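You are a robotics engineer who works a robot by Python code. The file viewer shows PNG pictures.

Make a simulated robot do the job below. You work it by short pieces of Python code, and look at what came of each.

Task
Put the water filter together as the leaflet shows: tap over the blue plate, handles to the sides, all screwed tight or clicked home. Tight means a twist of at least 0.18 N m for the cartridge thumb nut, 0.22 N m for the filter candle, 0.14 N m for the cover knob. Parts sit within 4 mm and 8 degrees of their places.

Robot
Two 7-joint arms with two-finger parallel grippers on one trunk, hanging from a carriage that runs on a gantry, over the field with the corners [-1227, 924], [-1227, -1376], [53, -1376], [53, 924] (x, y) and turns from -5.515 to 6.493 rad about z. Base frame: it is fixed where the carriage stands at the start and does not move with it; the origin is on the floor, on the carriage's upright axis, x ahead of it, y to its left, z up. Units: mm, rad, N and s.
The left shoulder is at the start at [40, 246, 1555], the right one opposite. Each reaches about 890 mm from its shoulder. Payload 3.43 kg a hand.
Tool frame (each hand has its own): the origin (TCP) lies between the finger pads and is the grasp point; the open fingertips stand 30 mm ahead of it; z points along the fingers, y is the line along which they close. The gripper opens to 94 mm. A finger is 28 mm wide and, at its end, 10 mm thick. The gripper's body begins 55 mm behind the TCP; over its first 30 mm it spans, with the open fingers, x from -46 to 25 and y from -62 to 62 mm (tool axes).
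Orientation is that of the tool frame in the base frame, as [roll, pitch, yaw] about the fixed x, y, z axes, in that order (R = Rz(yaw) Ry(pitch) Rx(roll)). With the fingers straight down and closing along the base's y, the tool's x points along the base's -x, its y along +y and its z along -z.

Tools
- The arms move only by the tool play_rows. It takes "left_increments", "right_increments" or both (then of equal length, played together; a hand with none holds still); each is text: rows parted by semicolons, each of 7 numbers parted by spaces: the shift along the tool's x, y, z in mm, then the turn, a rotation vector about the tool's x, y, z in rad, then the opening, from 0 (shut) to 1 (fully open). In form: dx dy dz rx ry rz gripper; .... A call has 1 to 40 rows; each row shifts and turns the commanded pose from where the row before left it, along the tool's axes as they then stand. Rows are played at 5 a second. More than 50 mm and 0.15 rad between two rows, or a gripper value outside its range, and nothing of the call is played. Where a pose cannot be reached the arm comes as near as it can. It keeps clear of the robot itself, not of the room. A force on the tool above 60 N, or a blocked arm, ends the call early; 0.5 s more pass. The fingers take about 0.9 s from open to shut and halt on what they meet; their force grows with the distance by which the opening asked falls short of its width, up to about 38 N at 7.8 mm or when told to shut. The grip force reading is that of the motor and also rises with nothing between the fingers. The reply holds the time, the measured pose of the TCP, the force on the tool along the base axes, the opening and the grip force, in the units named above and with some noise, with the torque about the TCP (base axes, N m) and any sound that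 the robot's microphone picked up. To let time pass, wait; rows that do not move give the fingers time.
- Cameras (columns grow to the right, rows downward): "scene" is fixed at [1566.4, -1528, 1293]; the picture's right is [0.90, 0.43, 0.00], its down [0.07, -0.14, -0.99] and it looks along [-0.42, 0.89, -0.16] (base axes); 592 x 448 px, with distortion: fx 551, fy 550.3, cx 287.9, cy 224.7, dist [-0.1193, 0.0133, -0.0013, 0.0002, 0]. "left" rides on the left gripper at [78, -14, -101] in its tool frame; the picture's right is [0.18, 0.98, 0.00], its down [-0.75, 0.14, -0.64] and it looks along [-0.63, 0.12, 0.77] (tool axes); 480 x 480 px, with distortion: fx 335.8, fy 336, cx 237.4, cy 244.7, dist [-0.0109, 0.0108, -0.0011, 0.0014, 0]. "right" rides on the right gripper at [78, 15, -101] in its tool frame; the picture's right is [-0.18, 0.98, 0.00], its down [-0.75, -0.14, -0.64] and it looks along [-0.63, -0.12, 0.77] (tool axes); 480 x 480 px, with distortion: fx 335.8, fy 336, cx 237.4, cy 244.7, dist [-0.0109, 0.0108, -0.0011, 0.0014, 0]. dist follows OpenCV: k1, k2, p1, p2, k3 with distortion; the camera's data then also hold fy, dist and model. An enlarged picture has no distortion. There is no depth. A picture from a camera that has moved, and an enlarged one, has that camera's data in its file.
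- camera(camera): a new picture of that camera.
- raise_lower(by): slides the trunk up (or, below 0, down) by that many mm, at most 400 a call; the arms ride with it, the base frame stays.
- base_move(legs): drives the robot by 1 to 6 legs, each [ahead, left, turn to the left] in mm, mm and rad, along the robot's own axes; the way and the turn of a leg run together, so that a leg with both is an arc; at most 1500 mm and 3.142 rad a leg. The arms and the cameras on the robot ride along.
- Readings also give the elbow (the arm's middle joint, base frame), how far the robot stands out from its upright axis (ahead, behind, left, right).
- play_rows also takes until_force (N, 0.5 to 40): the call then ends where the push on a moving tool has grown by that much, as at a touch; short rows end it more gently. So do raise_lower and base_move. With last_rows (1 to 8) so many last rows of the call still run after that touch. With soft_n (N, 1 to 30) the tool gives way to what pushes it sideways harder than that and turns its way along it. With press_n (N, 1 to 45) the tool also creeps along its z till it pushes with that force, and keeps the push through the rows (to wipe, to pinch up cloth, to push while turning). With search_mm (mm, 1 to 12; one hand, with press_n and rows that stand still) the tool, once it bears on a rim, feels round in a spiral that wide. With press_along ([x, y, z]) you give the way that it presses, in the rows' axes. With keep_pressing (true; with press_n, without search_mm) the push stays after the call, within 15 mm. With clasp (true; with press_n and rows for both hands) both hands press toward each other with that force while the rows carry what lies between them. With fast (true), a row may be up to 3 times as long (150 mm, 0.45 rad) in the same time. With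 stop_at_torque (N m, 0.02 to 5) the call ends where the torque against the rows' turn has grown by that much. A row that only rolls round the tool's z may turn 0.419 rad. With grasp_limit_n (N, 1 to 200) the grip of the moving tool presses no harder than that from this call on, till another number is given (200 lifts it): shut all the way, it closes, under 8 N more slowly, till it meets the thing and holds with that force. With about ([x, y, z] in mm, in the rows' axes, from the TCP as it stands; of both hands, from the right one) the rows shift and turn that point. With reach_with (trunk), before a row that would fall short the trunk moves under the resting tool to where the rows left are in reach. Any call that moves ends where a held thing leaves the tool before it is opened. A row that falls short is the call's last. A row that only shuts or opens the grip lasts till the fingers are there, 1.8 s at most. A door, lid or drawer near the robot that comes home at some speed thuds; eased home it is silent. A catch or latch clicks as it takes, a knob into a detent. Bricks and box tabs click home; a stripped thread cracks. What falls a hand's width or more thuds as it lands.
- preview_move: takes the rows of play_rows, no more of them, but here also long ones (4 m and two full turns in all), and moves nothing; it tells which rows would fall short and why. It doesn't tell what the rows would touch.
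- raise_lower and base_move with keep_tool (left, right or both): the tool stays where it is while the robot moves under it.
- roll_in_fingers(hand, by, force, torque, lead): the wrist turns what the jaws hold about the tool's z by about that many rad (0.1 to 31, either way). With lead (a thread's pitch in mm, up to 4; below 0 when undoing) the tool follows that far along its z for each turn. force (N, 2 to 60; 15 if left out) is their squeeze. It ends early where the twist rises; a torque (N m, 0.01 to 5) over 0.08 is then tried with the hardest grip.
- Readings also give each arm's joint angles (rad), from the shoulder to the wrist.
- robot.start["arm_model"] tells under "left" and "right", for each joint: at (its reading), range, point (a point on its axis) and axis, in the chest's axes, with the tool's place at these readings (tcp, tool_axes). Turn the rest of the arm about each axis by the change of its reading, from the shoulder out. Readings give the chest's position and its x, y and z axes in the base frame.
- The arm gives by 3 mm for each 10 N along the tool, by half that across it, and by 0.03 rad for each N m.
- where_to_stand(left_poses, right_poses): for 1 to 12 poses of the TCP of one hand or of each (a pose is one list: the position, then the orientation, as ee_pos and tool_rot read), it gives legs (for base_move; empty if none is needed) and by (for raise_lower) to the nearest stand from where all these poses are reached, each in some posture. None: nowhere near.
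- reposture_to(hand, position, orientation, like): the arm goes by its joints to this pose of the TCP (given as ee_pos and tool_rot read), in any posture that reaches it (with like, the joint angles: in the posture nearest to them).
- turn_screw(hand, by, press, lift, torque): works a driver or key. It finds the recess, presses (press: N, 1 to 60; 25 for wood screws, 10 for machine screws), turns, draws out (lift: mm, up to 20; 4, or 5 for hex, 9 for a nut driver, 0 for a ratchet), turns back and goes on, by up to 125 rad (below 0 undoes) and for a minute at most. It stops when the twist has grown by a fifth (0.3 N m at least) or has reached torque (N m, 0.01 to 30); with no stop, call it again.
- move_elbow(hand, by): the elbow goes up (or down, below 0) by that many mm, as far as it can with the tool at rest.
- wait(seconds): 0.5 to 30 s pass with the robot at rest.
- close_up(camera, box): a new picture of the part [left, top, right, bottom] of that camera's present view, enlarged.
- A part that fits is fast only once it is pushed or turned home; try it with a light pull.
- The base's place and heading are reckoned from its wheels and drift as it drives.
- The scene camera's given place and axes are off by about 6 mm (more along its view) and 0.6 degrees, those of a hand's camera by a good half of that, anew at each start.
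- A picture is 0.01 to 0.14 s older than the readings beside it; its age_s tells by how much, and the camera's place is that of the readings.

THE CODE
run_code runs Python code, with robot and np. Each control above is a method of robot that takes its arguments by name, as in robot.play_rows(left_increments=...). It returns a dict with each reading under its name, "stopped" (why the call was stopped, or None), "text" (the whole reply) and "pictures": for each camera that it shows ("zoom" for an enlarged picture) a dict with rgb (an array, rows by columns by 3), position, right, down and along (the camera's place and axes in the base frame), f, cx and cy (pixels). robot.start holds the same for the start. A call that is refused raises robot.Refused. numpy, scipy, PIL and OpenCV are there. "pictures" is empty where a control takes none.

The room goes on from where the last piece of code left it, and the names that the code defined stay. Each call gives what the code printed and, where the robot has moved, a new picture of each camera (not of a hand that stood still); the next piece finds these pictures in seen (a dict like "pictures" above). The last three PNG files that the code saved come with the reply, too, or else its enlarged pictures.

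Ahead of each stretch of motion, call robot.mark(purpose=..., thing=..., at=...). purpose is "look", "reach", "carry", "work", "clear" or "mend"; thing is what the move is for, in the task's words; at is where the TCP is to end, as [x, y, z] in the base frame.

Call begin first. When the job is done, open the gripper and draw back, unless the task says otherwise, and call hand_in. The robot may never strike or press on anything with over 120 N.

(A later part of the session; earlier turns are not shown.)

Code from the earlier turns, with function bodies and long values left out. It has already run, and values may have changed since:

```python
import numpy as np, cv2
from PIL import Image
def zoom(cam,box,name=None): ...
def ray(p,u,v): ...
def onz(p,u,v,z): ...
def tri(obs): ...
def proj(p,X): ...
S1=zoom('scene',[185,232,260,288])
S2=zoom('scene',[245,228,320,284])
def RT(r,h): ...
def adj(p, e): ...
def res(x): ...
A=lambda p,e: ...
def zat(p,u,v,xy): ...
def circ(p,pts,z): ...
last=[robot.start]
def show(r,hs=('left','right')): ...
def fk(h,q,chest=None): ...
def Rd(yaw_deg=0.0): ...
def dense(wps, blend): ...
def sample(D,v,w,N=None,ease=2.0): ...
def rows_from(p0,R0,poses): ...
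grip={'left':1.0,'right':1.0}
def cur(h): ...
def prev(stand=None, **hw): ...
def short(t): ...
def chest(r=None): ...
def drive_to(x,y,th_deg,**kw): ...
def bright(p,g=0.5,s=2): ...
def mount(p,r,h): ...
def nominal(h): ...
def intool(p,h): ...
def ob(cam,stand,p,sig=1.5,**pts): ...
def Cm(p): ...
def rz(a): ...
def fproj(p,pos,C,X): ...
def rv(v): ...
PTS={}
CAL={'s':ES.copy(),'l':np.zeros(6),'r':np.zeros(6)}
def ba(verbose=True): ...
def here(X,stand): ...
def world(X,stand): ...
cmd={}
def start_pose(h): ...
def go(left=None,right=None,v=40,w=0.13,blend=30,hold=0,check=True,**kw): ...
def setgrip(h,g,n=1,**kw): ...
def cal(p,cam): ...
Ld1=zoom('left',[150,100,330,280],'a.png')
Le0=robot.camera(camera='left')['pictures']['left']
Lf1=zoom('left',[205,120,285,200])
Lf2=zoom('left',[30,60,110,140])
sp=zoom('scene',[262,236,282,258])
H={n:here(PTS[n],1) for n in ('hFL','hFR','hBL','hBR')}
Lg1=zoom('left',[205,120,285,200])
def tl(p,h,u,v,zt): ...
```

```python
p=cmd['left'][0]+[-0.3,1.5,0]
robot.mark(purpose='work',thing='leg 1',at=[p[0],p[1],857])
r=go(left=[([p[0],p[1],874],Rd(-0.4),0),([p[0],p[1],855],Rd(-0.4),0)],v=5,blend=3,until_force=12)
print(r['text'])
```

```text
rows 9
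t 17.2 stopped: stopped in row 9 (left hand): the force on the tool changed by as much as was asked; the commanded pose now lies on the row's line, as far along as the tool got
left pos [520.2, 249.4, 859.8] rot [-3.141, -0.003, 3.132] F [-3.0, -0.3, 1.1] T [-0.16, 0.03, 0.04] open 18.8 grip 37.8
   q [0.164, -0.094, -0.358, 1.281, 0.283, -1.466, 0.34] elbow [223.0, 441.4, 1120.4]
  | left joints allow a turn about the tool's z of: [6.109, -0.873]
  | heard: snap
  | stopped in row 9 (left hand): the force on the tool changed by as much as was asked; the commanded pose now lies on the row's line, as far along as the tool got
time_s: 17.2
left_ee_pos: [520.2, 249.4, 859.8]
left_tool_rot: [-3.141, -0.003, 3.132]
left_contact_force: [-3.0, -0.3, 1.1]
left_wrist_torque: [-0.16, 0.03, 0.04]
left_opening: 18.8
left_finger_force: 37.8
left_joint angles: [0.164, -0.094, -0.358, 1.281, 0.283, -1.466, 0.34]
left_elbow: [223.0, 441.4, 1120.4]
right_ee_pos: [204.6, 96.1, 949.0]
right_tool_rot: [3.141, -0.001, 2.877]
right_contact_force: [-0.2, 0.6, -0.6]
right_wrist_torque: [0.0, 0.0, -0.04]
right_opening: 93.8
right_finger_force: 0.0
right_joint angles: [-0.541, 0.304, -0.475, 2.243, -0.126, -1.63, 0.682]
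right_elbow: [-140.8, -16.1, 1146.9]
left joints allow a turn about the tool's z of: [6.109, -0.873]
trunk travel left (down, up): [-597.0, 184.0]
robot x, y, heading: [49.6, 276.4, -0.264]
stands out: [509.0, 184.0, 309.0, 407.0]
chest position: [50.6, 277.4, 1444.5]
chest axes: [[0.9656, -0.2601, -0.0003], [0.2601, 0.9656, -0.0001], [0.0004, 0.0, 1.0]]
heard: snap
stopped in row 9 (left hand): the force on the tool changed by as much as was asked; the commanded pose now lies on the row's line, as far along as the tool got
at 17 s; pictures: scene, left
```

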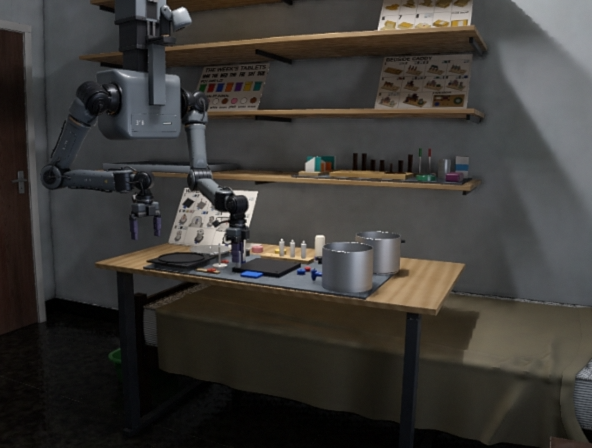

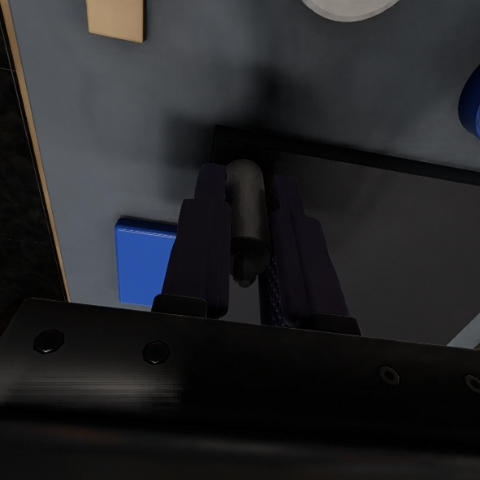

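```python
def raw(h,rows,**kw):
    r=robot.play_rows(**{h+'_increments':rows},**kw);cmd.pop(h,None);grip[h]=float(rows.split(';')[-1].split()[-1]);show(r,(h,));return r
r=raw('left','0 0 -1 0 0 0 0;0 0 -1 0 0 0 0;0 0 0 0 0 0 0;0 0 0 0 0 0 0',until_force=5)
sp=zoom('scene',[226,248,250,274],'a.png')
```

```text
t 18.4 stopped: stopped in row 4 (left hand): the force on the tool changed by as much as was asked; the commanded pose now lies on the row's line, as far along as the tool got
left pos [520.2, 249.4, 859.8] rot [-3.141, -0.003, 3.132] F [-1.2, -1.5, -1.8] T [-0.11, 0.02, -0.02] open 18.8 grip 37.8
   q [0.164, -0.094, -0.356, 1.283, 0.283, -1.466, 0.34] elbow [223.0, 441.4, 1120.4]
  | left joints allow a turn about the tool's z of: [6.109, -0.873]
  | stopped in row 4 (left hand): the force on the tool changed by as much as was asked; the commanded pose now lies on the row's line, as far along as the tool got
at 18 s; pictures: scene, a.png
```

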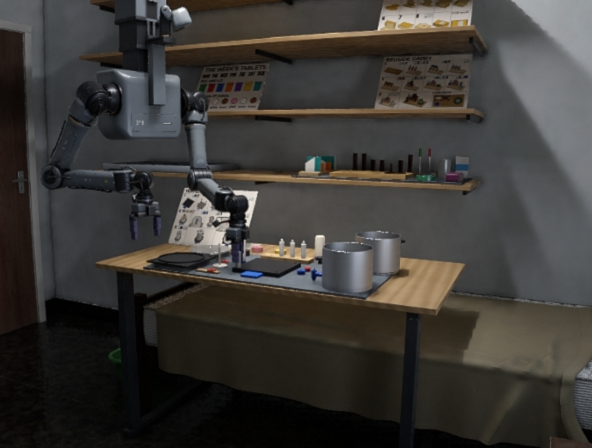

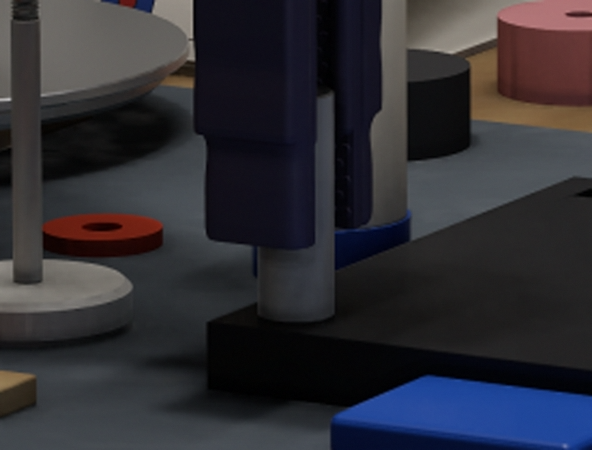

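```python
def fetch_leg(i,hole,via=None):
    L=here(PTS['sh%d'%i],1)+[0,0.6,0];p,_=cur('left')
    robot.mark(purpose='clear',thing='leg %d'%(i-1),at=[p[0],p[1],920])
    setgrip('left',0.45)
    robot.mark(purpose='reach',thing='leg %d'%i,at=[L[0],L[1],858])
    go(left=[([p[0],p[1],925],Rd(0),0.45),([L[0],L[1],925],Rd(0),0.45),([L[0],L[1],858],Rd(0),0.45)],blend=18,v=36)
    r=setgrip('left',0)
    assert 17<r['left_opening']<21
    T=H[hole]+[-0.2,1.2,0]
    robot.mark(purpose='carry',thing='leg %d'%i,at=[T[0],T[1],880])
    W=[([L[0],L[1],888],Rd(0),0)]+(via or [])+[([T[0],T[1],888],Rd(-0.4),0)]
    go(left=W,blend=[12]+[30]*3,v=32)
    p=zoom('left',[205,120,285,200]);Image.fromarray(bright(p,.5,1)).save('a.png');return p
Lh1=fetch_leg(2,'hFR')
```

```text
t 19.1 stopped: None
left pos [519.7, 247.9, 859.2] rot [-3.141, -0.001, 3.132] F [0.7, -0.4, 0.7] T [-0.02, -0.01, 0.01] open 43.2 grip 0.0
   q [0.164, -0.094, -0.358, 1.286, 0.284, -1.468, 0.34] elbow [223.0, 441.4, 1120.4]
  | left joints allow a turn about the tool's z of: [6.109, -0.873]
rows 13
t 22.2 stopped: None
left pos [580.0, 512.1, 858.3] rot [-3.139, -0.001, 3.141] F [0.7, -0.4, -0.3] T [0.0, -0.01, 0.01] open 43.2 grip 0.1
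   q [0.119, 0.019, 0.269, 1.363, 0.127, -1.484, -0.131] elbow [223.3, 499.4, 1114.0]
  | left joints allow a turn about the tool's z of: [4.887, -4.014]
t 23.2 stopped: None
left pos [579.8, 511.8, 857.3] rot [-3.139, -0.002, 3.141] F [0.8, 0.5, 1.1] T [-0.03, 0.0, -0.01] open 18.9 grip 37.9
   q [0.119, 0.019, 0.269, 1.361, 0.127, -1.482, -0.131] elbow [224.2, 499.7, 1110.6]
  | left joints allow a turn about the tool's z of: [4.887, -4.014]
rows 12
t 26.1 stopped: None
left pos [685.2, 248.1, 890.0] rot [3.141, -0.004, 3.132] F [-0.5, 0.0, 0.1] T [0.0, 0.0, -0.03] open 18.9 grip 38.5
   q [0.778, -0.168, -0.073, 0.443, 0.199, -1.23, 0.237] elbow [384.4, 378.0, 1228.7]
  | left joints allow a turn about the tool's z of: [3.84, -2.967]
at 26 s; pictures: scene, left, a.png
```

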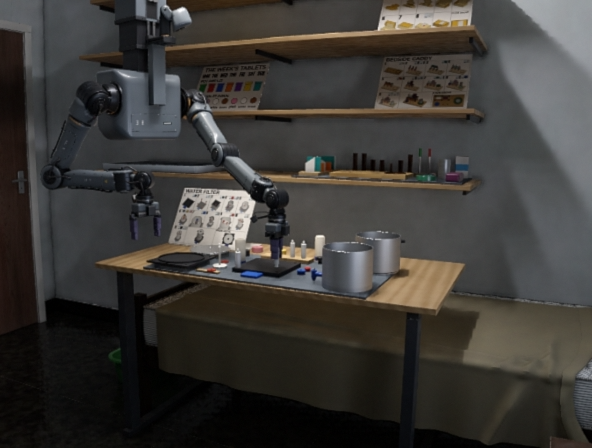

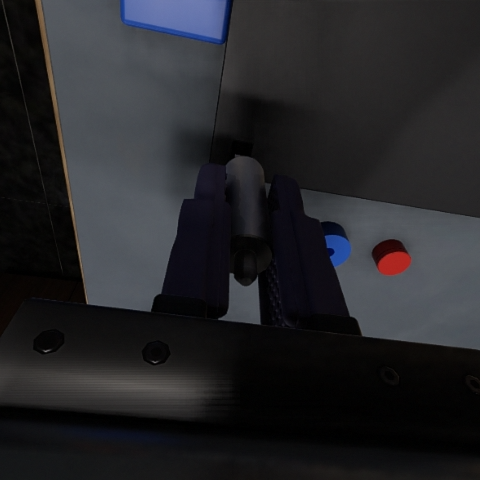

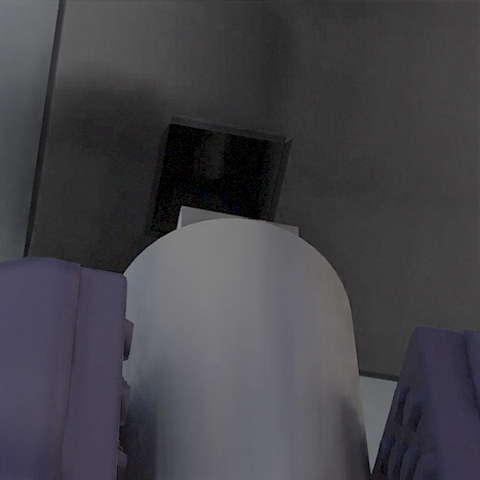

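```python
def offs(p,holepx,pegpx,zgrip):
    ztcp=(p['position'][2]-101+last[0]['left_ee_pos'][2]+cmd['left'][0][2])/3
    h=np.mean([tl(p,'left',u,v,ztcp-806.5) for u,v in holepx],0);g=np.mean([tl(p,'left',u,v,zgrip-806.5+9) for u,v in pegpx],0)
    d=np.array([(h[0]-5.95)-(g[0]-5.0),h[1]-g[1],0]);print('hole',h,'peg',g,'tool offset',d);return cmd['left'][1]@d
def insert(d,name):
    p=cmd['left'][0]+d
    robot.mark(purpose='work',thing=name,at=[p[0],p[1],858])
    r=go(left=[([p[0],p[1],874],Rd(-0.4),0),([p[0],p[1],853],Rd(-0.4),0)],v=5,blend=3,until_force=14)
    if 'snap' in r['text']:
        r=raw('left','0 0 -1 0 0 0 0;0 0 -1.2 0 0 0 0;0 0 0 0 0 0 0;0 0 0 0 0 0 0',until_force=5)
    return r
print(last[0]['chest position'])
d=offs(Lh1,[(170,117),(293,138)],[(182,206),(298,227)],858)
r=insert(d,'leg 2');print(r['chest position'])
sp=zoom('scene',[262,250,292,280],'a.png')
```

```text
[50.7, 277.4, 1444.5]
hole [ 4.09 -0.3  81.93] peg [ 5.45 -0.13 60.5 ] tool offset [-2.32 -0.17  0.  ]
Traceback (most recent call last):
  File "code28", line 15, in <module>
    r=insert(d,'leg 2');print(r['chest position'])
  File "code28", line 9, in insert
    r=go(left=[([p[0],p[1],874],Rd(-0.4),0),([p[0],p[1],853],Rd(-0.4),0)],v=5,blend=3,until_force=14)
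  File "code21", line 22, in go
    if 'every row' not in t: raise RuntimeError(t)
                             ^^^^^^^^^^^^^^^^^^^^^
RuntimeError: left hand would fall short: row 5, 7, 9 (row 5: the arm is stretched; short by 5.0 mm and 0.0 rad; the last pose is in reach with the trunk moved by -150.0 mm; with reach_with the robot looks for a place from which the rows are in reach)
at 26 s; pictures: scene
```

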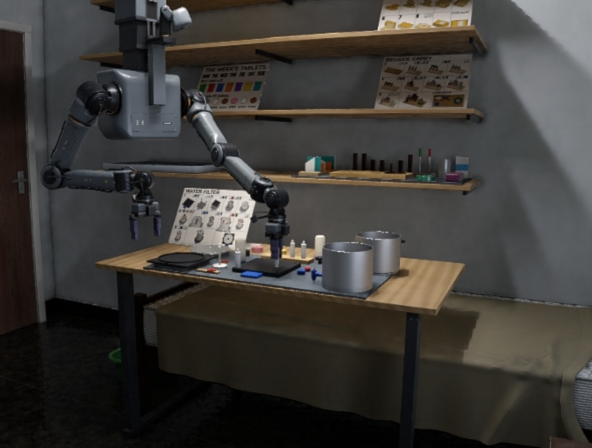

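```python
robot.mark(purpose='carry',thing='leg 2',at=[686,248,888])
r=robot.raise_lower(by=-40,keep_tool='left');show(r);print(r['chest position'])
cmd.pop('right',None)
Lh1=zoom('left',[205,120,285,200]);Image.fromarray(bright(Lh1,.5,1)).save('a.png');print(Lh1['position'],cmd['left'][0])
```

```text
t 27.3 stopped: None
left pos [686.0, 248.5, 889.2] rot [3.141, -0.004, 3.134] F [0.2, 0.4, -0.5] T [0.04, 0.02, 0.01] open 18.9 grip 38.3
   q [0.688, -0.157, -0.122, 0.712, 0.264, -1.41, 0.19] elbow [366.7, 385.8, 1166.7]
right pos [205.4, 95.6, 908.1] rot [3.141, -0.001, 2.877] F [-0.2, 0.5, -0.3] T [0.0, 0.04, -0.01] open 93.8 grip 0.0
   q [-0.541, 0.305, -0.475, 2.236, -0.126, -1.623, 0.684] elbow [-139.1, -20.8, 1110.6]
[50.3, 276.5, 1407.6]
[607.4 234.3 990.1] [686.4  247.69 888.  ]
at 27 s; pictures: scene, right, a.png
```

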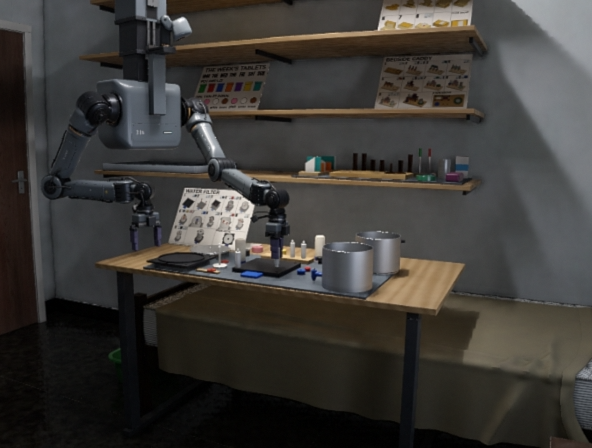

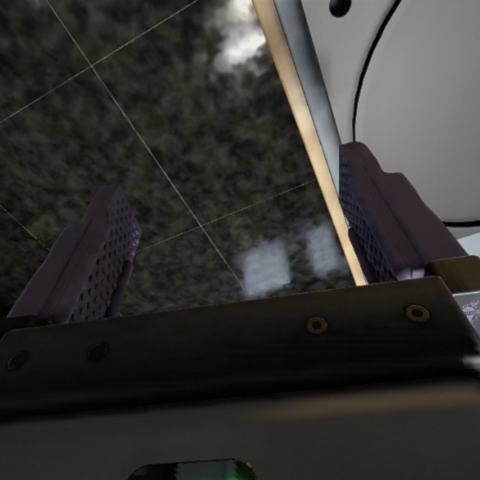

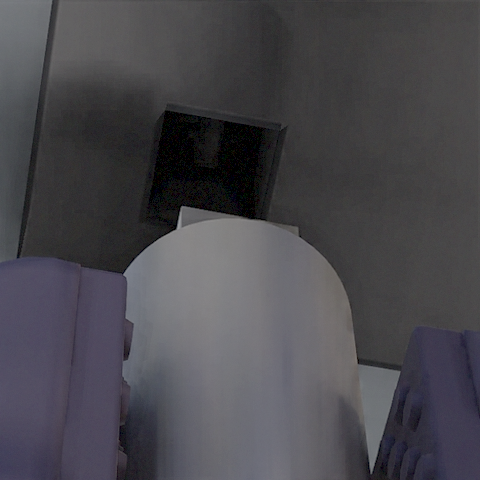

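```python
d=offs(Lh1,[(164,103),(288,124)],[(182,206),(298,227)],858)
r=insert(d,'leg 2');print(r['chest position'])
sp=zoom('scene',[262,250,292,280],'a.png')
```

```text
hole [ 5.17 -1.03 82.27] peg [ 5.45 -0.13 60.5 ] tool offset [-1.23 -0.9   0.  ]
rows 10
t 30.2 stopped: stopped in row 10 (left hand): the force on the tool changed by as much as was asked; the commanded pose now lies on the row's line, as far along as the tool got
left pos [688.3, 247.0, 857.8] rot [3.141, -0.002, 3.134] F [-0.1, 0.7, 0.2] T [0.0, -0.02, -0.02] open 18.9 grip 38.3
   q [0.759, -0.171, -0.077, 0.508, 0.239, -1.272, 0.201] elbow [380.2, 379.1, 1184.0]
  | left joints allow a turn about the tool's z of: [4.014, -3.142]
  | heard: snap
  | stopped in row 10 (left hand): the force on the tool changed by as much as was asked; the commanded pose now lies on the row's line, as far along as the tool got
t 31.3 stopped: stopped in row 3 (left hand): the force on the tool changed by as much as was asked; the commanded pose now lies on the row's line, as far along as the tool got
left pos [687.8, 246.5, 857.8] rot [3.141, -0.002, 3.132] F [-1.5, 0.9, 0.1] T [-0.03, 0.02, -0.05] open 18.9 grip 37.9
   q [0.756, -0.171, -0.079, 0.511, 0.239, -1.274, 0.199] elbow [378.9, 382.4, 1183.4]
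  | left joints allow a turn about the tool's z of: [4.014, -3.142]
  | stopped in row 3 (left hand): the force on the tool changed by as much as was asked; the commanded pose now lies on the row's line, as far along as the tool got
[50.4, 277.5, 1403.8]
at 31 s; pictures: scene, left, a.png
```

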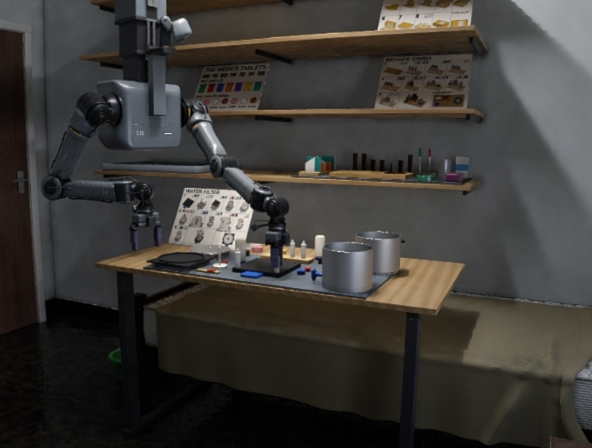

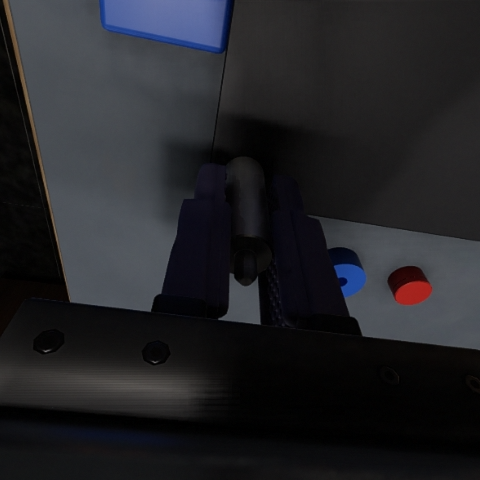

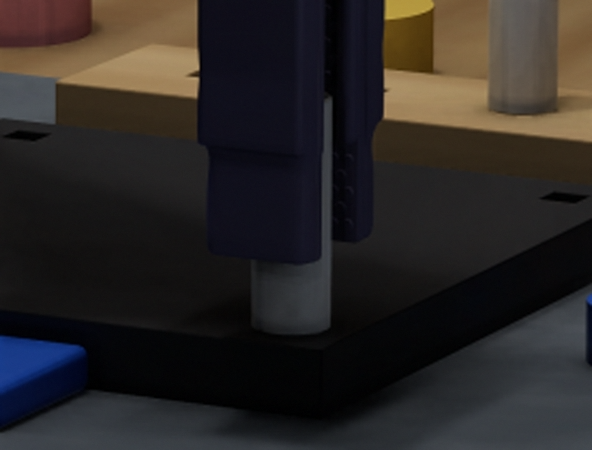

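```python
Li0=robot.camera(camera='left')['pictures']['left']
Li1=zoom('left',[310,220,450,330],'b.png')
Lj1=fetch_leg(3,'hBL')
```

```text
t 32.1 stopped: None
left pos [687.8, 246.5, 857.8] rot [3.141, -0.002, 3.132] F [0.2, -0.1, 0.2] T [0.01, -0.02, 0.01] open 42.6 grip 0.2
   q [0.756, -0.171, -0.079, 0.511, 0.239, -1.274, 0.199] elbow [378.9, 382.4, 1183.4]
  | left joints allow a turn about the tool's z of: [4.014, -3.142]
rows 13
t 35.2 stopped: None
left pos [628.1, 509.9, 858.3] rot [-3.139, -0.001, 3.14] F [0.5, -0.7, -0.3] T [0.02, 0.02, 0.01] open 42.6 grip 0.2
   q [0.251, 0.058, 0.236, 1.3, 0.229, -1.559, -0.208] elbow [269.2, 499.8, 1083.2]
  | left joints allow a turn about the tool's z of: [4.887, -5.585]
t 36.3 stopped: None
left pos [627.9, 509.8, 858.2] rot [-3.139, -0.001, 3.14] F [0.2, -0.5, -0.2] T [-0.01, 0.01, -0.02] open 18.9 grip 38.0
   q [0.25, 0.058, 0.236, 1.302, 0.229, -1.559, -0.208] elbow [269.2, 499.8, 1083.2]
  | left joints allow a turn about the tool's z of: [4.887, -5.585]
rows 8
t 38.4 stopped: None
left pos [519.5, 415.2, 886.6] rot [-3.141, -0.001, 3.14] F [-0.7, -0.2, 0.1] T [0.03, -0.02, 0.02] open 18.9 grip 37.5
   q [-0.038, 0.044, -0.075, 1.731, 0.332, -1.698, 0.009] elbow [174.9, 509.1, 1062.9]
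  | left joints allow a turn about the tool's z of: [4.189, -3.665]
at 38 s; pictures: scene, left, b.png, a.png
```

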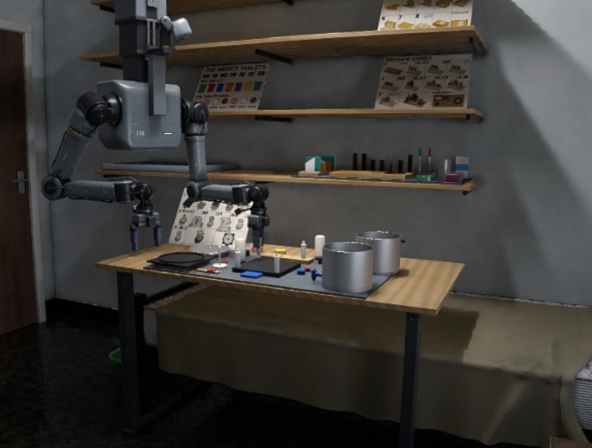

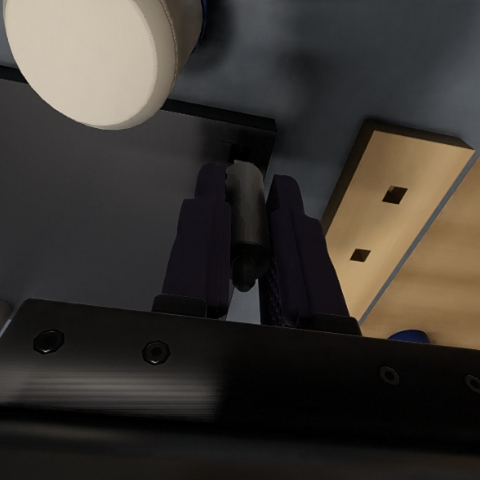

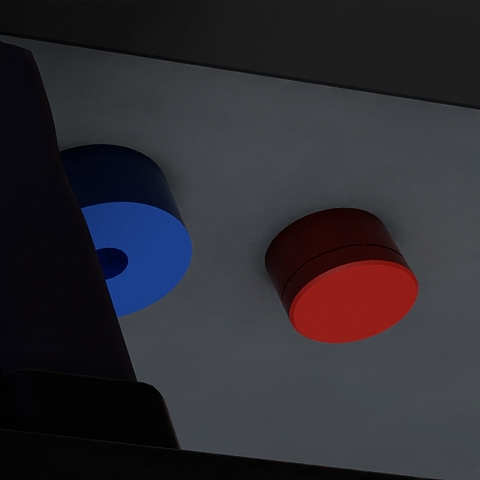

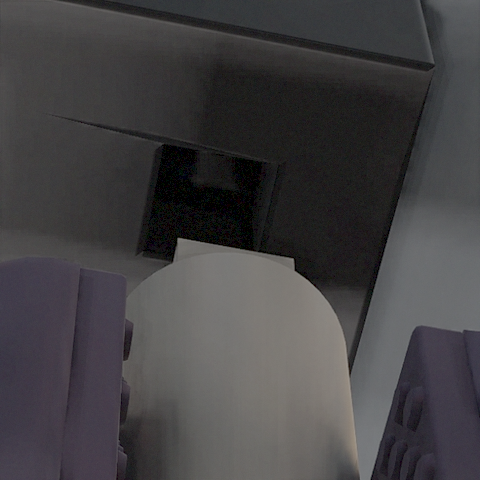

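```python
Lj0=seen['left']
d=offs(Lj1,[(158,139),(283,163)],[(178,238),(294,258)],858)
r=insert(d,'leg 3')
sp=zoom('scene',[246,240,276,270],'b.png')
assert r['left_ee_pos'][2]<860.5
Lk1=fetch_leg(4,'hBR')
```

```text
hole [ 2.41 -1.02 80.2 ] peg [ 2.59  0.1  60.5 ] tool offset [-1.14 -1.12  0.  ]
rows 10
t 40.9 stopped: stopped in row 10 (left hand): the force on the tool changed by as much as was asked; the commanded pose now lies on the row's line, as far along as the tool got
left pos [521.4, 415.0, 857.3] rot [-3.138, -0.004, 3.138] F [-3.1, -0.5, -0.6] T [-0.02, -0.15, -0.08] open 18.9 grip 38.3
   q [-0.033, 0.012, -0.047, 1.648, 0.319, -1.618, -0.014] elbow [173.1, 502.4, 1064.8]
  | left joints allow a turn about the tool's z of: [4.363, -3.84]
  | heard: snap
  | stopped in row 10 (left hand): the force on the tool changed by as much as was asked; the commanded pose now lies on the row's line, as far along as the tool got
t 42.2 stopped: stopped in row 4 (left hand): the force on the tool changed by as much as was asked; the commanded pose now lies on the row's line, as far along as the tool got
left pos [522.4, 416.2, 857.3] rot [-3.14, -0.004, 3.128] F [-0.5, 0.6, -3.6] T [-0.02, -0.11, -0.1] open 18.9 grip 37.9
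   q [-0.03, 0.014, -0.044, 1.644, 0.314, -1.621, -0.021] elbow [174.4, 501.5, 1065.4]
  | left joints allow a turn about the tool's z of: [4.363, -3.84]
  | stopped in row 4 (left hand): the force on the tool changed by as much as was asked; the commanded pose now lies on the row's line, as far along as the tool got
t 43.3 stopped: None
left pos [522.5, 416.1, 857.6] rot [-3.141, -0.002, 3.128] F [-0.8, -0.1, -0.4] T [0.0, 0.0, -0.05] open 42.9 grip 0.0
   q [-0.031, 0.014, -0.044, 1.648, 0.314, -1.62, -0.021] elbow [172.9, 500.0, 1063.0]
  | left joints allow a turn about the tool's z of: [4.363, -3.84]
rows 11
t 46.4 stopped: None
left pos [679.5, 511.2, 859.0] rot [-3.14, -0.002, -3.137] F [-1.0, -0.3, -0.2] T [-0.02, -0.01, -0.02] open 42.9 grip 0.0
   q [0.415, 0.117, 0.257, 1.061, -0.026, -1.494, 0.012] elbow [321.7, 507.7, 1106.9]
  | left joints allow a turn about the tool's z of: [5.585, -5.585]
t 47.4 stopped: None
left pos [679.5, 511.2, 858.9] rot [-3.14, -0.002, -3.137] F [-0.2, 0.1, -0.1] T [0.03, -0.01, -0.04] open 18.8 grip 38.2
   q [0.415, 0.117, 0.257, 1.061, -0.026, -1.492, 0.01] elbow [321.7, 507.7, 1106.9]
  | left joints allow a turn about the tool's z of: [5.585, -5.585]
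rows 6
t 49.1 stopped: None
left pos [686.8, 414.4, 890.8] rot [3.141, -0.001, 3.135] F [0.0, 0.1, 0.1] T [0.0, -0.02, -0.03] open 18.8 grip 37.4
   q [0.464, 0.04, 0.082, 1.094, 0.042, -1.562, 0.124] elbow [330.7, 470.2, 1115.3]
  | left joints allow a turn about the tool's z of: [5.76, -5.411]
at 49 s; pictures: scene, left, b.png, a.png
```

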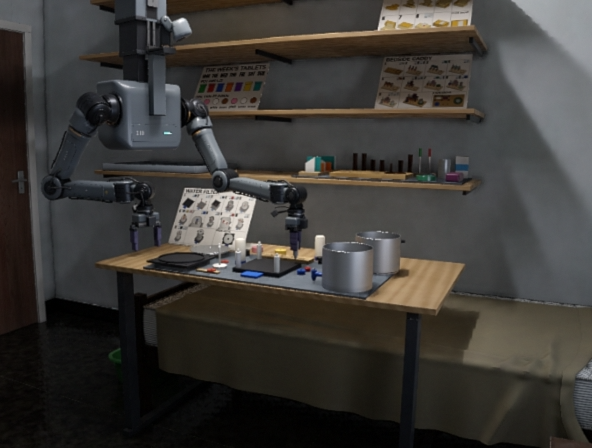

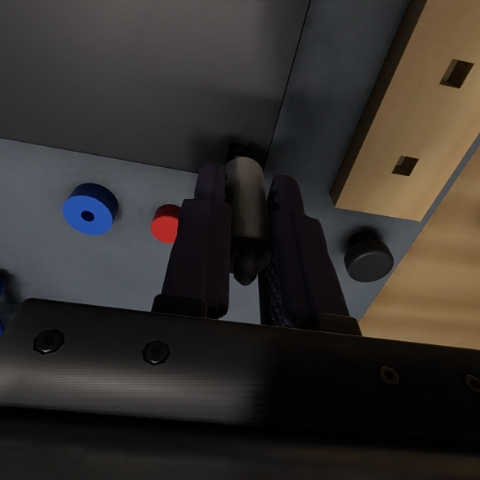

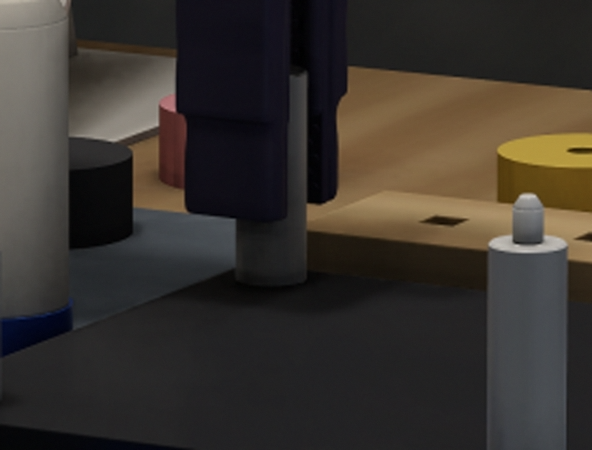

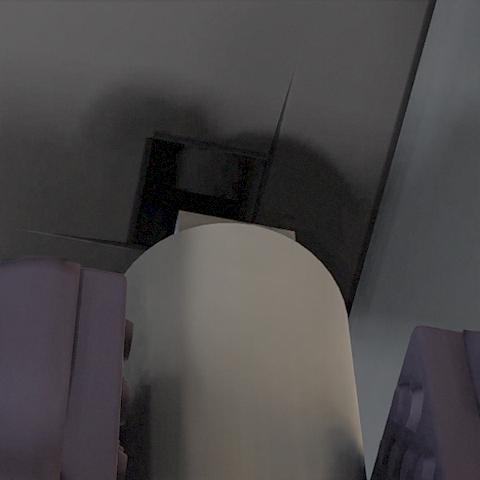

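```python
Lk0=seen['left'];Lk2=zoom('left',[40,150,200,310],'b.png');Lk3=zoom('left',[320,200,420,300],'c.png')
d=offs(Lk1,[(147,131),(272,153)],[(180,211),(295,231)],858.6)
r=insert(d,'leg 4')
sp=zoom('scene',[280,244,310,274],'a.png')
```

```text
hole [ 1.9  -1.95 82.97] peg [ 4.74 -0.19 61.1 ] tool offset [-3.79 -1.76  0.  ]
rows 10
t 51.6 stopped: stopped in row 10 (left hand): the force on the tool changed by as much as was asked; the commanded pose now lies on the row's line, as far along as the tool got
left pos [689.8, 413.5, 859.4] rot [3.14, -0.003, 3.135] F [-1.6, 2.2, 1.7] T [0.04, -0.06, 0.0] open 18.8 grip 38.3
   q [0.499, 0.04, 0.082, 0.955, 0.04, -1.459, 0.127] elbow [341.1, 468.6, 1120.9]
  | left joints allow a turn about the tool's z of: [5.76, -5.236]
  | heard: snap
  | stopped in row 10 (left hand): the force on the tool changed by as much as was asked; the commanded pose now lies on the row's line, as far along as the tool got
t 52.6 stopped: None
left pos [690.3, 413.1, 859.5] rot [-3.141, 0.0, 3.134] F [-1.7, -0.1, -5.0] T [0.05, -0.03, -0.08] open 18.8 grip 38.3
   q [0.501, 0.04, 0.082, 0.953, 0.04, -1.457, 0.126] elbow [340.2, 471.5, 1120.9]
  | left joints allow a turn about the tool's z of: [5.76, -5.236]
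at 53 s; pictures: scene, left, b.png, c.png, a.png
```

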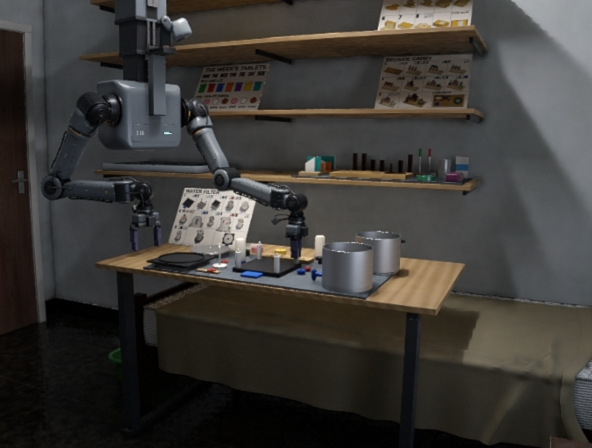

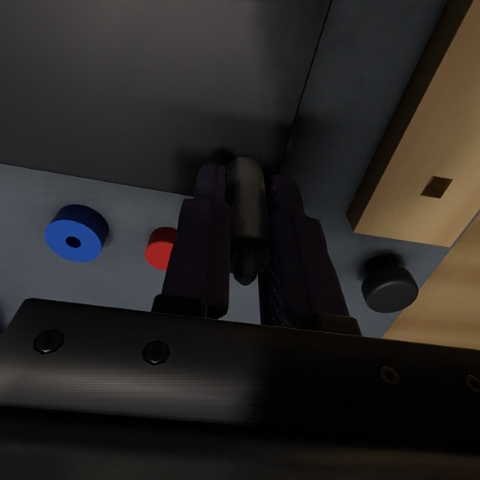

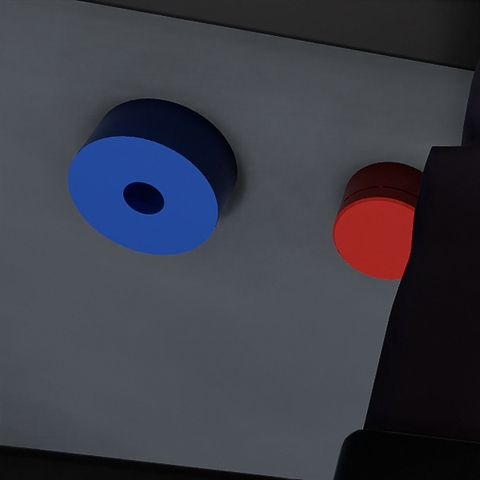

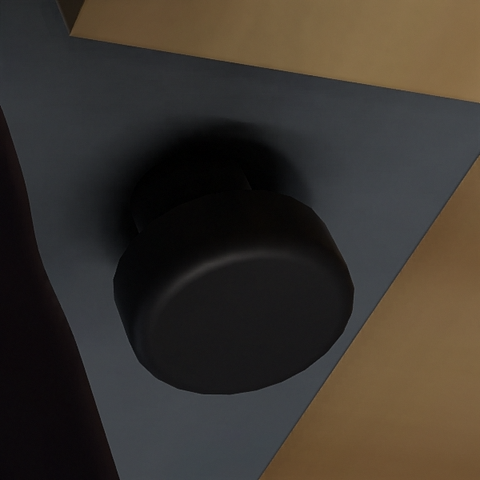

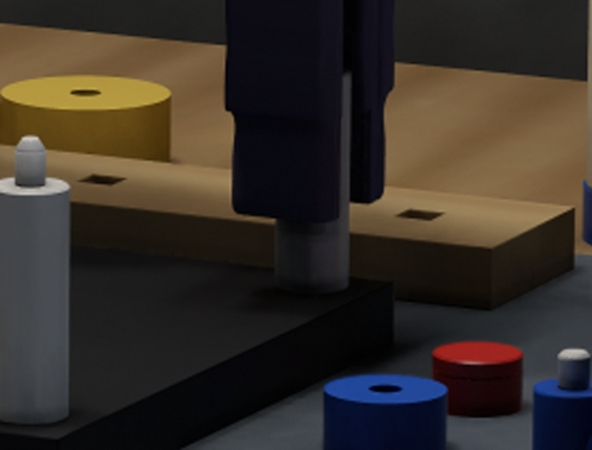

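```python
S2b=zoom('scene',[245,228,320,284]);S1b=zoom('scene',[185,232,260,288])
Image.fromarray(np.hstack([bright(S2,.6,1),bright(S2b,.6,1)])).save('a.png')
Image.fromarray(np.hstack([bright(S1,.6,1),bright(S1b,.6,1)])).save('b.png')
for stand in ([53,300,1450,0],[53,270,1450,0],[53,300,1470,0],[53,300,1450,-5]):
    S_=np.array(stand,float);S_[3]=np.radians(S_[3])
    for a in (0,):
        u=np.array([-np.sin(np.radians(a)),np.cos(np.radians(a))])*92
        tp=[(254,253,920),(254,253,842),(254,253,948),(430,292,948),(605,332,948),(605,332,895)]
        WL=[([x+u[0],y+u[1],z],Rd(a)) for x,y,z in tp];WR=[([x-u[0],y-u[1],z],Rd(a)) for x,y,z in tp]
        print(stand,a,short(prev(S_,left=WL,right=WR)))
```

```text
[53, 300, 1450, 0] 0 every row is in reach
[53, 270, 1450, 0] 0 every row is in reach
[53, 300, 1470, 0] 0 every row is in reach
[53, 300, 1450, -5] 0 every row is in reach
at 53 s; pictures: scene, a.png, b.png
```

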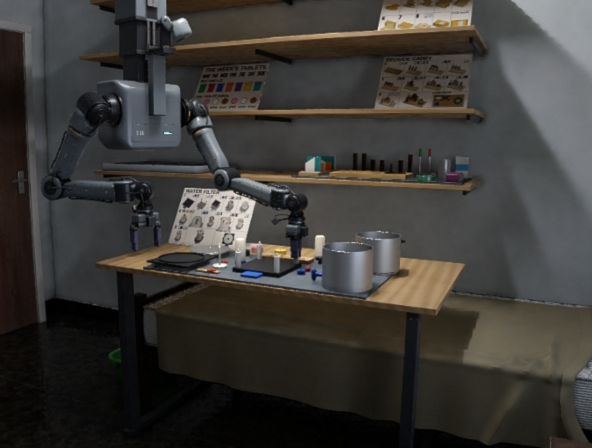

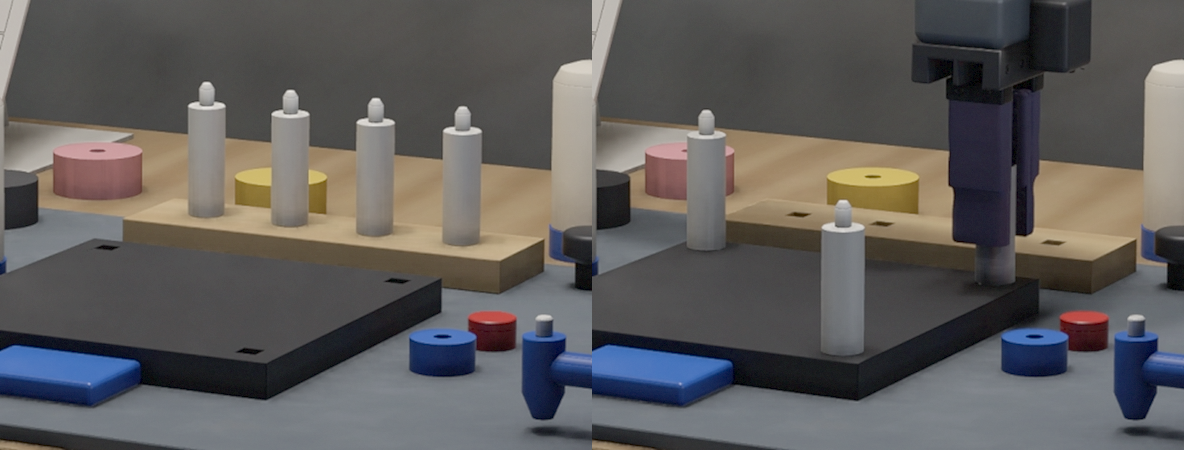

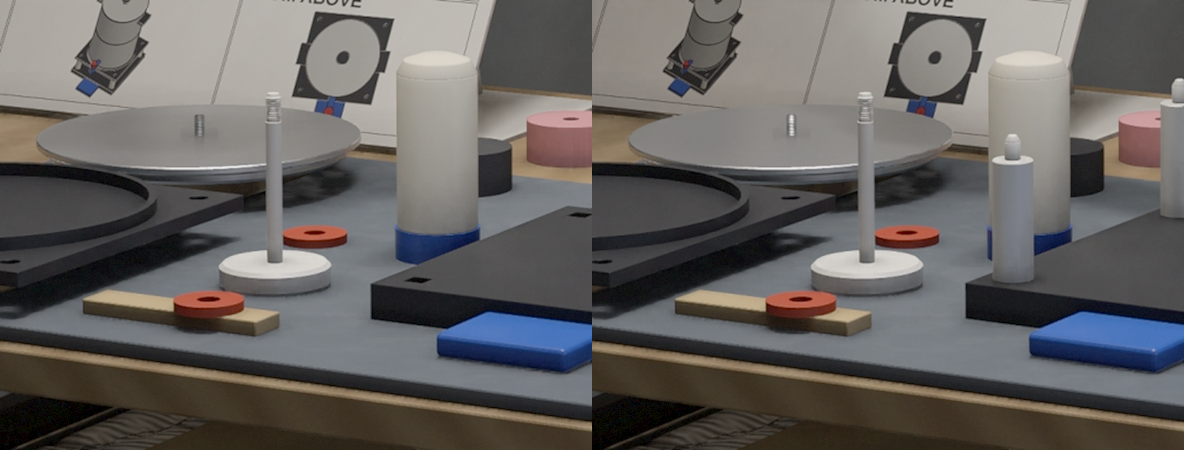

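```python
p,_=cur('left')
robot.mark(purpose='clear',thing='leg 4',at=[p[0],p[1],970])
setgrip('left',0.45)
go(left=[([p[0],p[1],925],Rd(0),0.6)],v=30)
r=robot.raise_lower(by=48);show(r);cmd.clear()
robot.mark(purpose='reach',thing='top plate',at=[228,141,955])
r=robot.base_move(legs=[[0,0,0.263]],keep_tool='left');show(r);print(r['robot x, y, heading'],r['chest position'])
STAND=2
Lm0=robot.camera(camera='left')['pictures']['left'];Rm0=robot.camera(camera='right')['pictures']['right']
```

```text
t 53.8 stopped: None
left pos [690.2, 413.0, 858.4] rot [-3.141, 0.0, 3.134] F [1.0, 0.7, -0.3] T [-0.01, -0.01, -0.03] open 43.0 grip 0.0
   q [0.501, 0.04, 0.082, 0.953, 0.04, -1.457, 0.126] elbow [338.3, 467.2, 1123.9]
  | left joints allow a turn about the tool's z of: [5.76, -5.236]
rows 5
t 55.3 stopped: None
left pos [691.7, 413.8, 929.5] rot [-3.137, -0.008, 3.14] F [0.0, 0.4, -0.1] T [0.03, -0.02, 0.0] open 56.1 grip 0.0
   q [0.483, 0.042, 0.082, 1.171, 0.045, -1.663, 0.126] elbow [337.1, 475.6, 1119.5]
  | left joints allow a turn about the tool's z of: [4.712, -4.538]
t 56.5 stopped: None
left pos [692.5, 412.9, 974.8] rot [-3.137, -0.008, -3.141] F [0.2, -0.7, -0.7] T [-0.01, -0.03, 0.0] open 56.1 grip 0.1
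   q [0.483, 0.044, 0.096, 1.169, -0.014, -1.662, 0.173] elbow [336.0, 474.1, 1167.8]
right pos [205.5, 95.9, 957.1] rot [3.141, -0.001, 2.877] F [-0.2, 0.3, -0.1] T [0.0, 0.0, -0.02] open 93.8 grip 0.0
   q [-0.543, 0.304, -0.475, 2.244, -0.127, -1.63, 0.684] elbow [-137.2, -17.7, 1156.6]
t 59.2 stopped: None
left pos [692.4, 413.7, 977.5] rot [-3.14, -0.009, -3.138] F [0.0, -0.6, -1.2] T [-0.02, 0.03, -0.04] open 56.1 grip 0.0
   q [0.752, -0.122, -0.126, 0.73, -0.021, -1.496, 0.199] elbow [341.8, 475.3, 1224.6]
right pos [246.8, 142.0, 957.2] rot [3.142, 0.0, 3.14] F [0.3, -0.5, -1.2] T [0.01, -0.01, 0.0] open 93.8 grip 0.1
   q [-0.543, 0.304, -0.475, 2.244, -0.127, -1.63, 0.684] elbow [-54.3, -57.7, 1157.4]
[52.6, 272.4, 0.002] [49.0, 276.5, 1451.4]
at 59 s; pictures: scene, right, left
```

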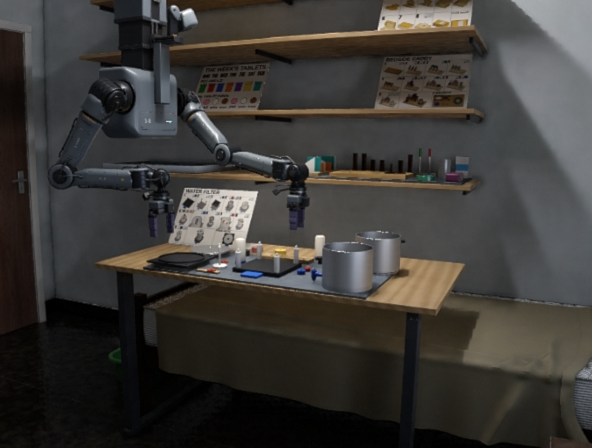

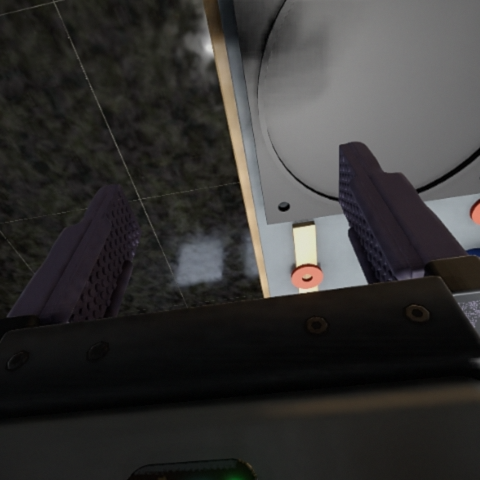

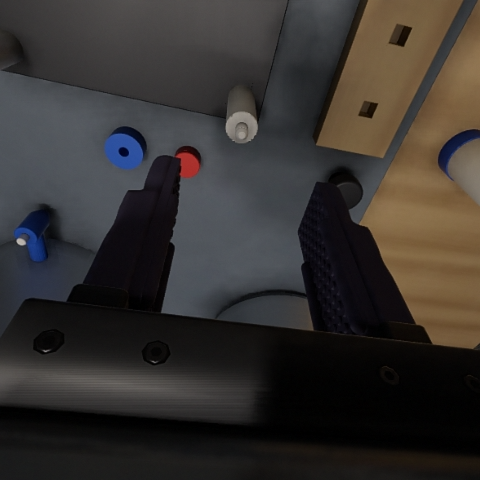

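```python
Lm1=zoom('left',[90,70,280,200],'a.png');Lm2=zoom('left',[0,180,110,290]);Rm1=zoom('right',[240,150,380,300],'b.png')
cmd.clear()
robot.mark(purpose='reach',thing='top plate',at=[254,345,900])
r=go(left=[([450,350,970],Rd(0),0.8)])
Ln0=robot.camera(camera='left')['pictures']['left']
Image.fromarray(bright(Lm2,.6,1)).save('c.png')
```

```text
rows 9
t 61.6 stopped: None
left pos [452.2, 348.2, 968.6] rot [-3.138, 0.003, 3.135] F [0.1, -1.2, 0.2] T [-0.01, 0.02, 0.0] open 77.6 grip 0.3
   q [0.03, -0.003, -0.466, 1.752, 0.056, -1.777, 0.408] elbow [130.3, 503.8, 1114.2]
  | left joints allow a turn about the tool's z of: [0.349, -3.316]
at 62 s; pictures: scene, left, a.png, b.png, c.png
```

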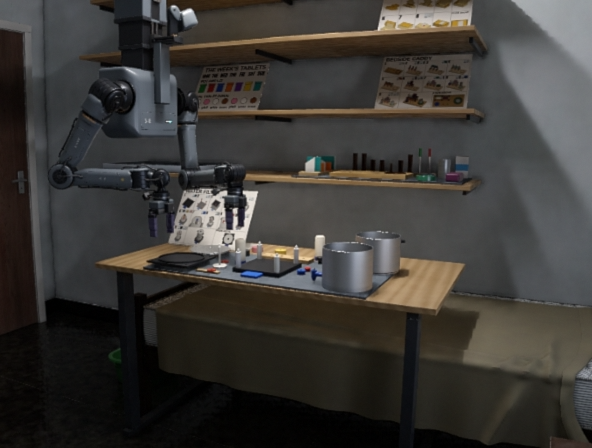

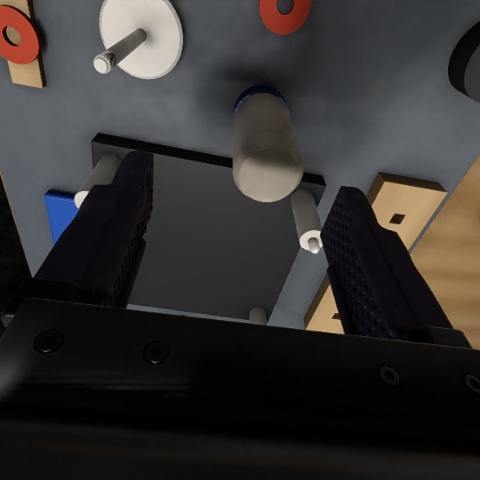

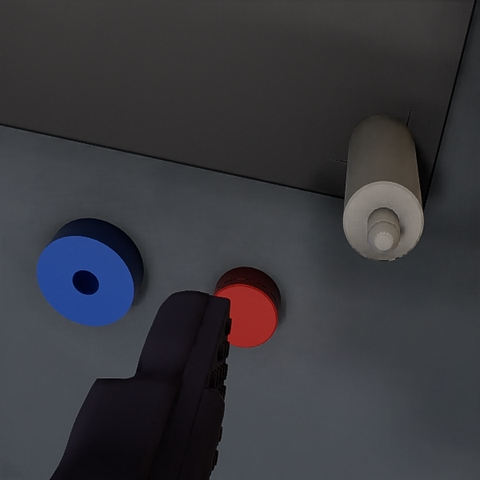

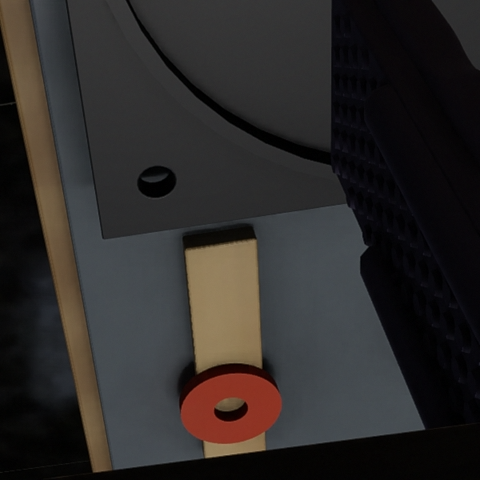

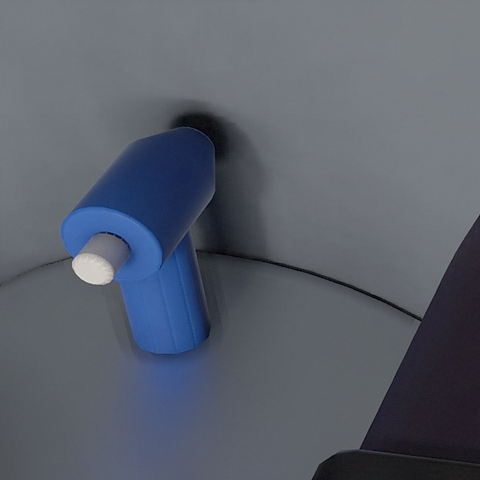

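```python
Ln1=zoom('left',[0,0,200,220],'a.png');Ln2=zoom('left',[230,150,430,340],'b.png')
cmd['left']=cur('left');cmd['right']=(cur('right')[0],Rd(0))
r=go(left=[([256,345,935],Rd(0),0.6)])
Lo0=robot.camera(camera='left')['pictures']['left']
Lo1=zoom('left',[120,0,400,280],'c.png')
```

```text
rows 7
t 63.5 stopped: None
left pos [254.0, 342.3, 937.2] rot [3.14, 0.002, -3.137] F [0.2, -0.2, -0.2] T [-0.03, -0.04, -0.02] open 56.6 grip 0.0
   q [-0.286, 0.351, -0.838, 2.089, 0.122, -1.642, 0.775] elbow [20.2, 617.5, 1133.0]
  | left joints allow a turn about the tool's z of: [4.538, -2.793]
at 63 s; pictures: scene, left, a.png, b.png, c.png
```

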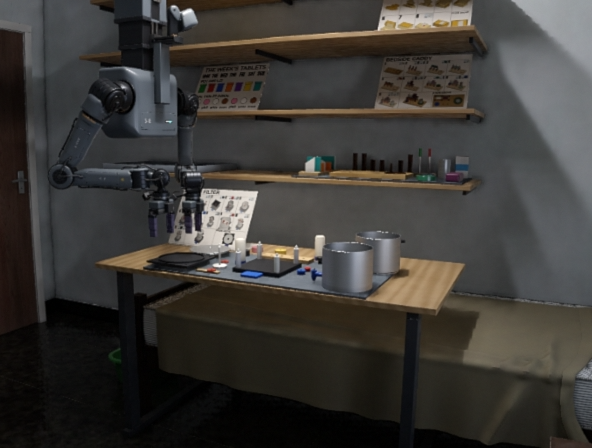

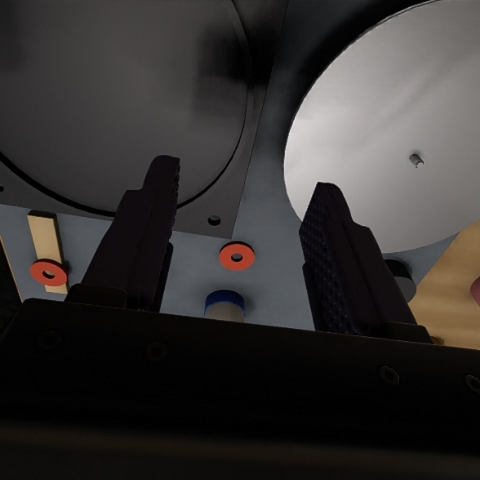

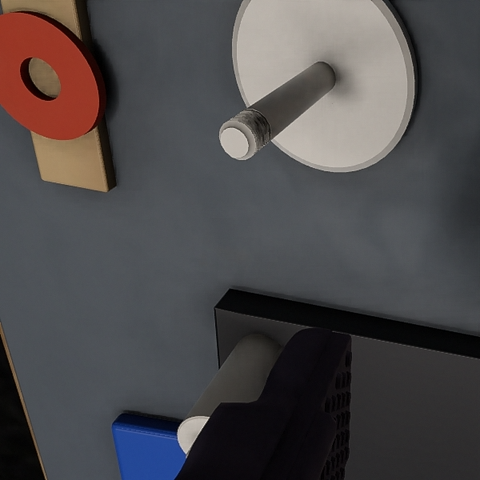

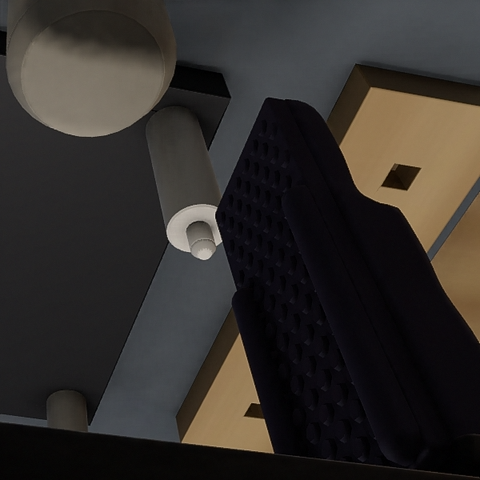

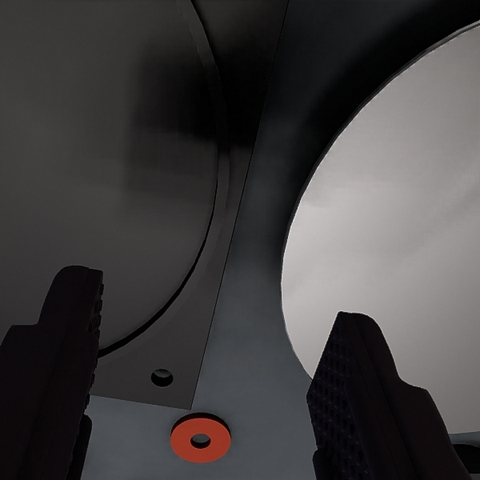

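```python
Lo2=zoom('left',[180,190,280,290]);Lo3=zoom('left',[0,160,130,310]);Lo4=zoom('left',[190,0,290,200])
Image.fromarray(np.hstack([bright(Lo2,.5,1),bright(Lo3,.5,1)])).save('a.png')
Ro1=zoom('right',[230,0,400,170])
Image.fromarray(np.hstack([bright(Lo4,.45,1),bright(Ro1,.5,1)])).save('b.png')
Sp=zoom('scene',[228,236,304,284]);Image.fromarray(bright(Sp,.7,2)).save('c.png');print(Sp['rgb'].shape,Lo4['rgb'].shape,Lo3['rgb'].shape)
```

```text
(450, 592, 3) (480, 480, 3) (480, 480, 3)
at 63 s; pictures: a.png, b.png, c.png
```

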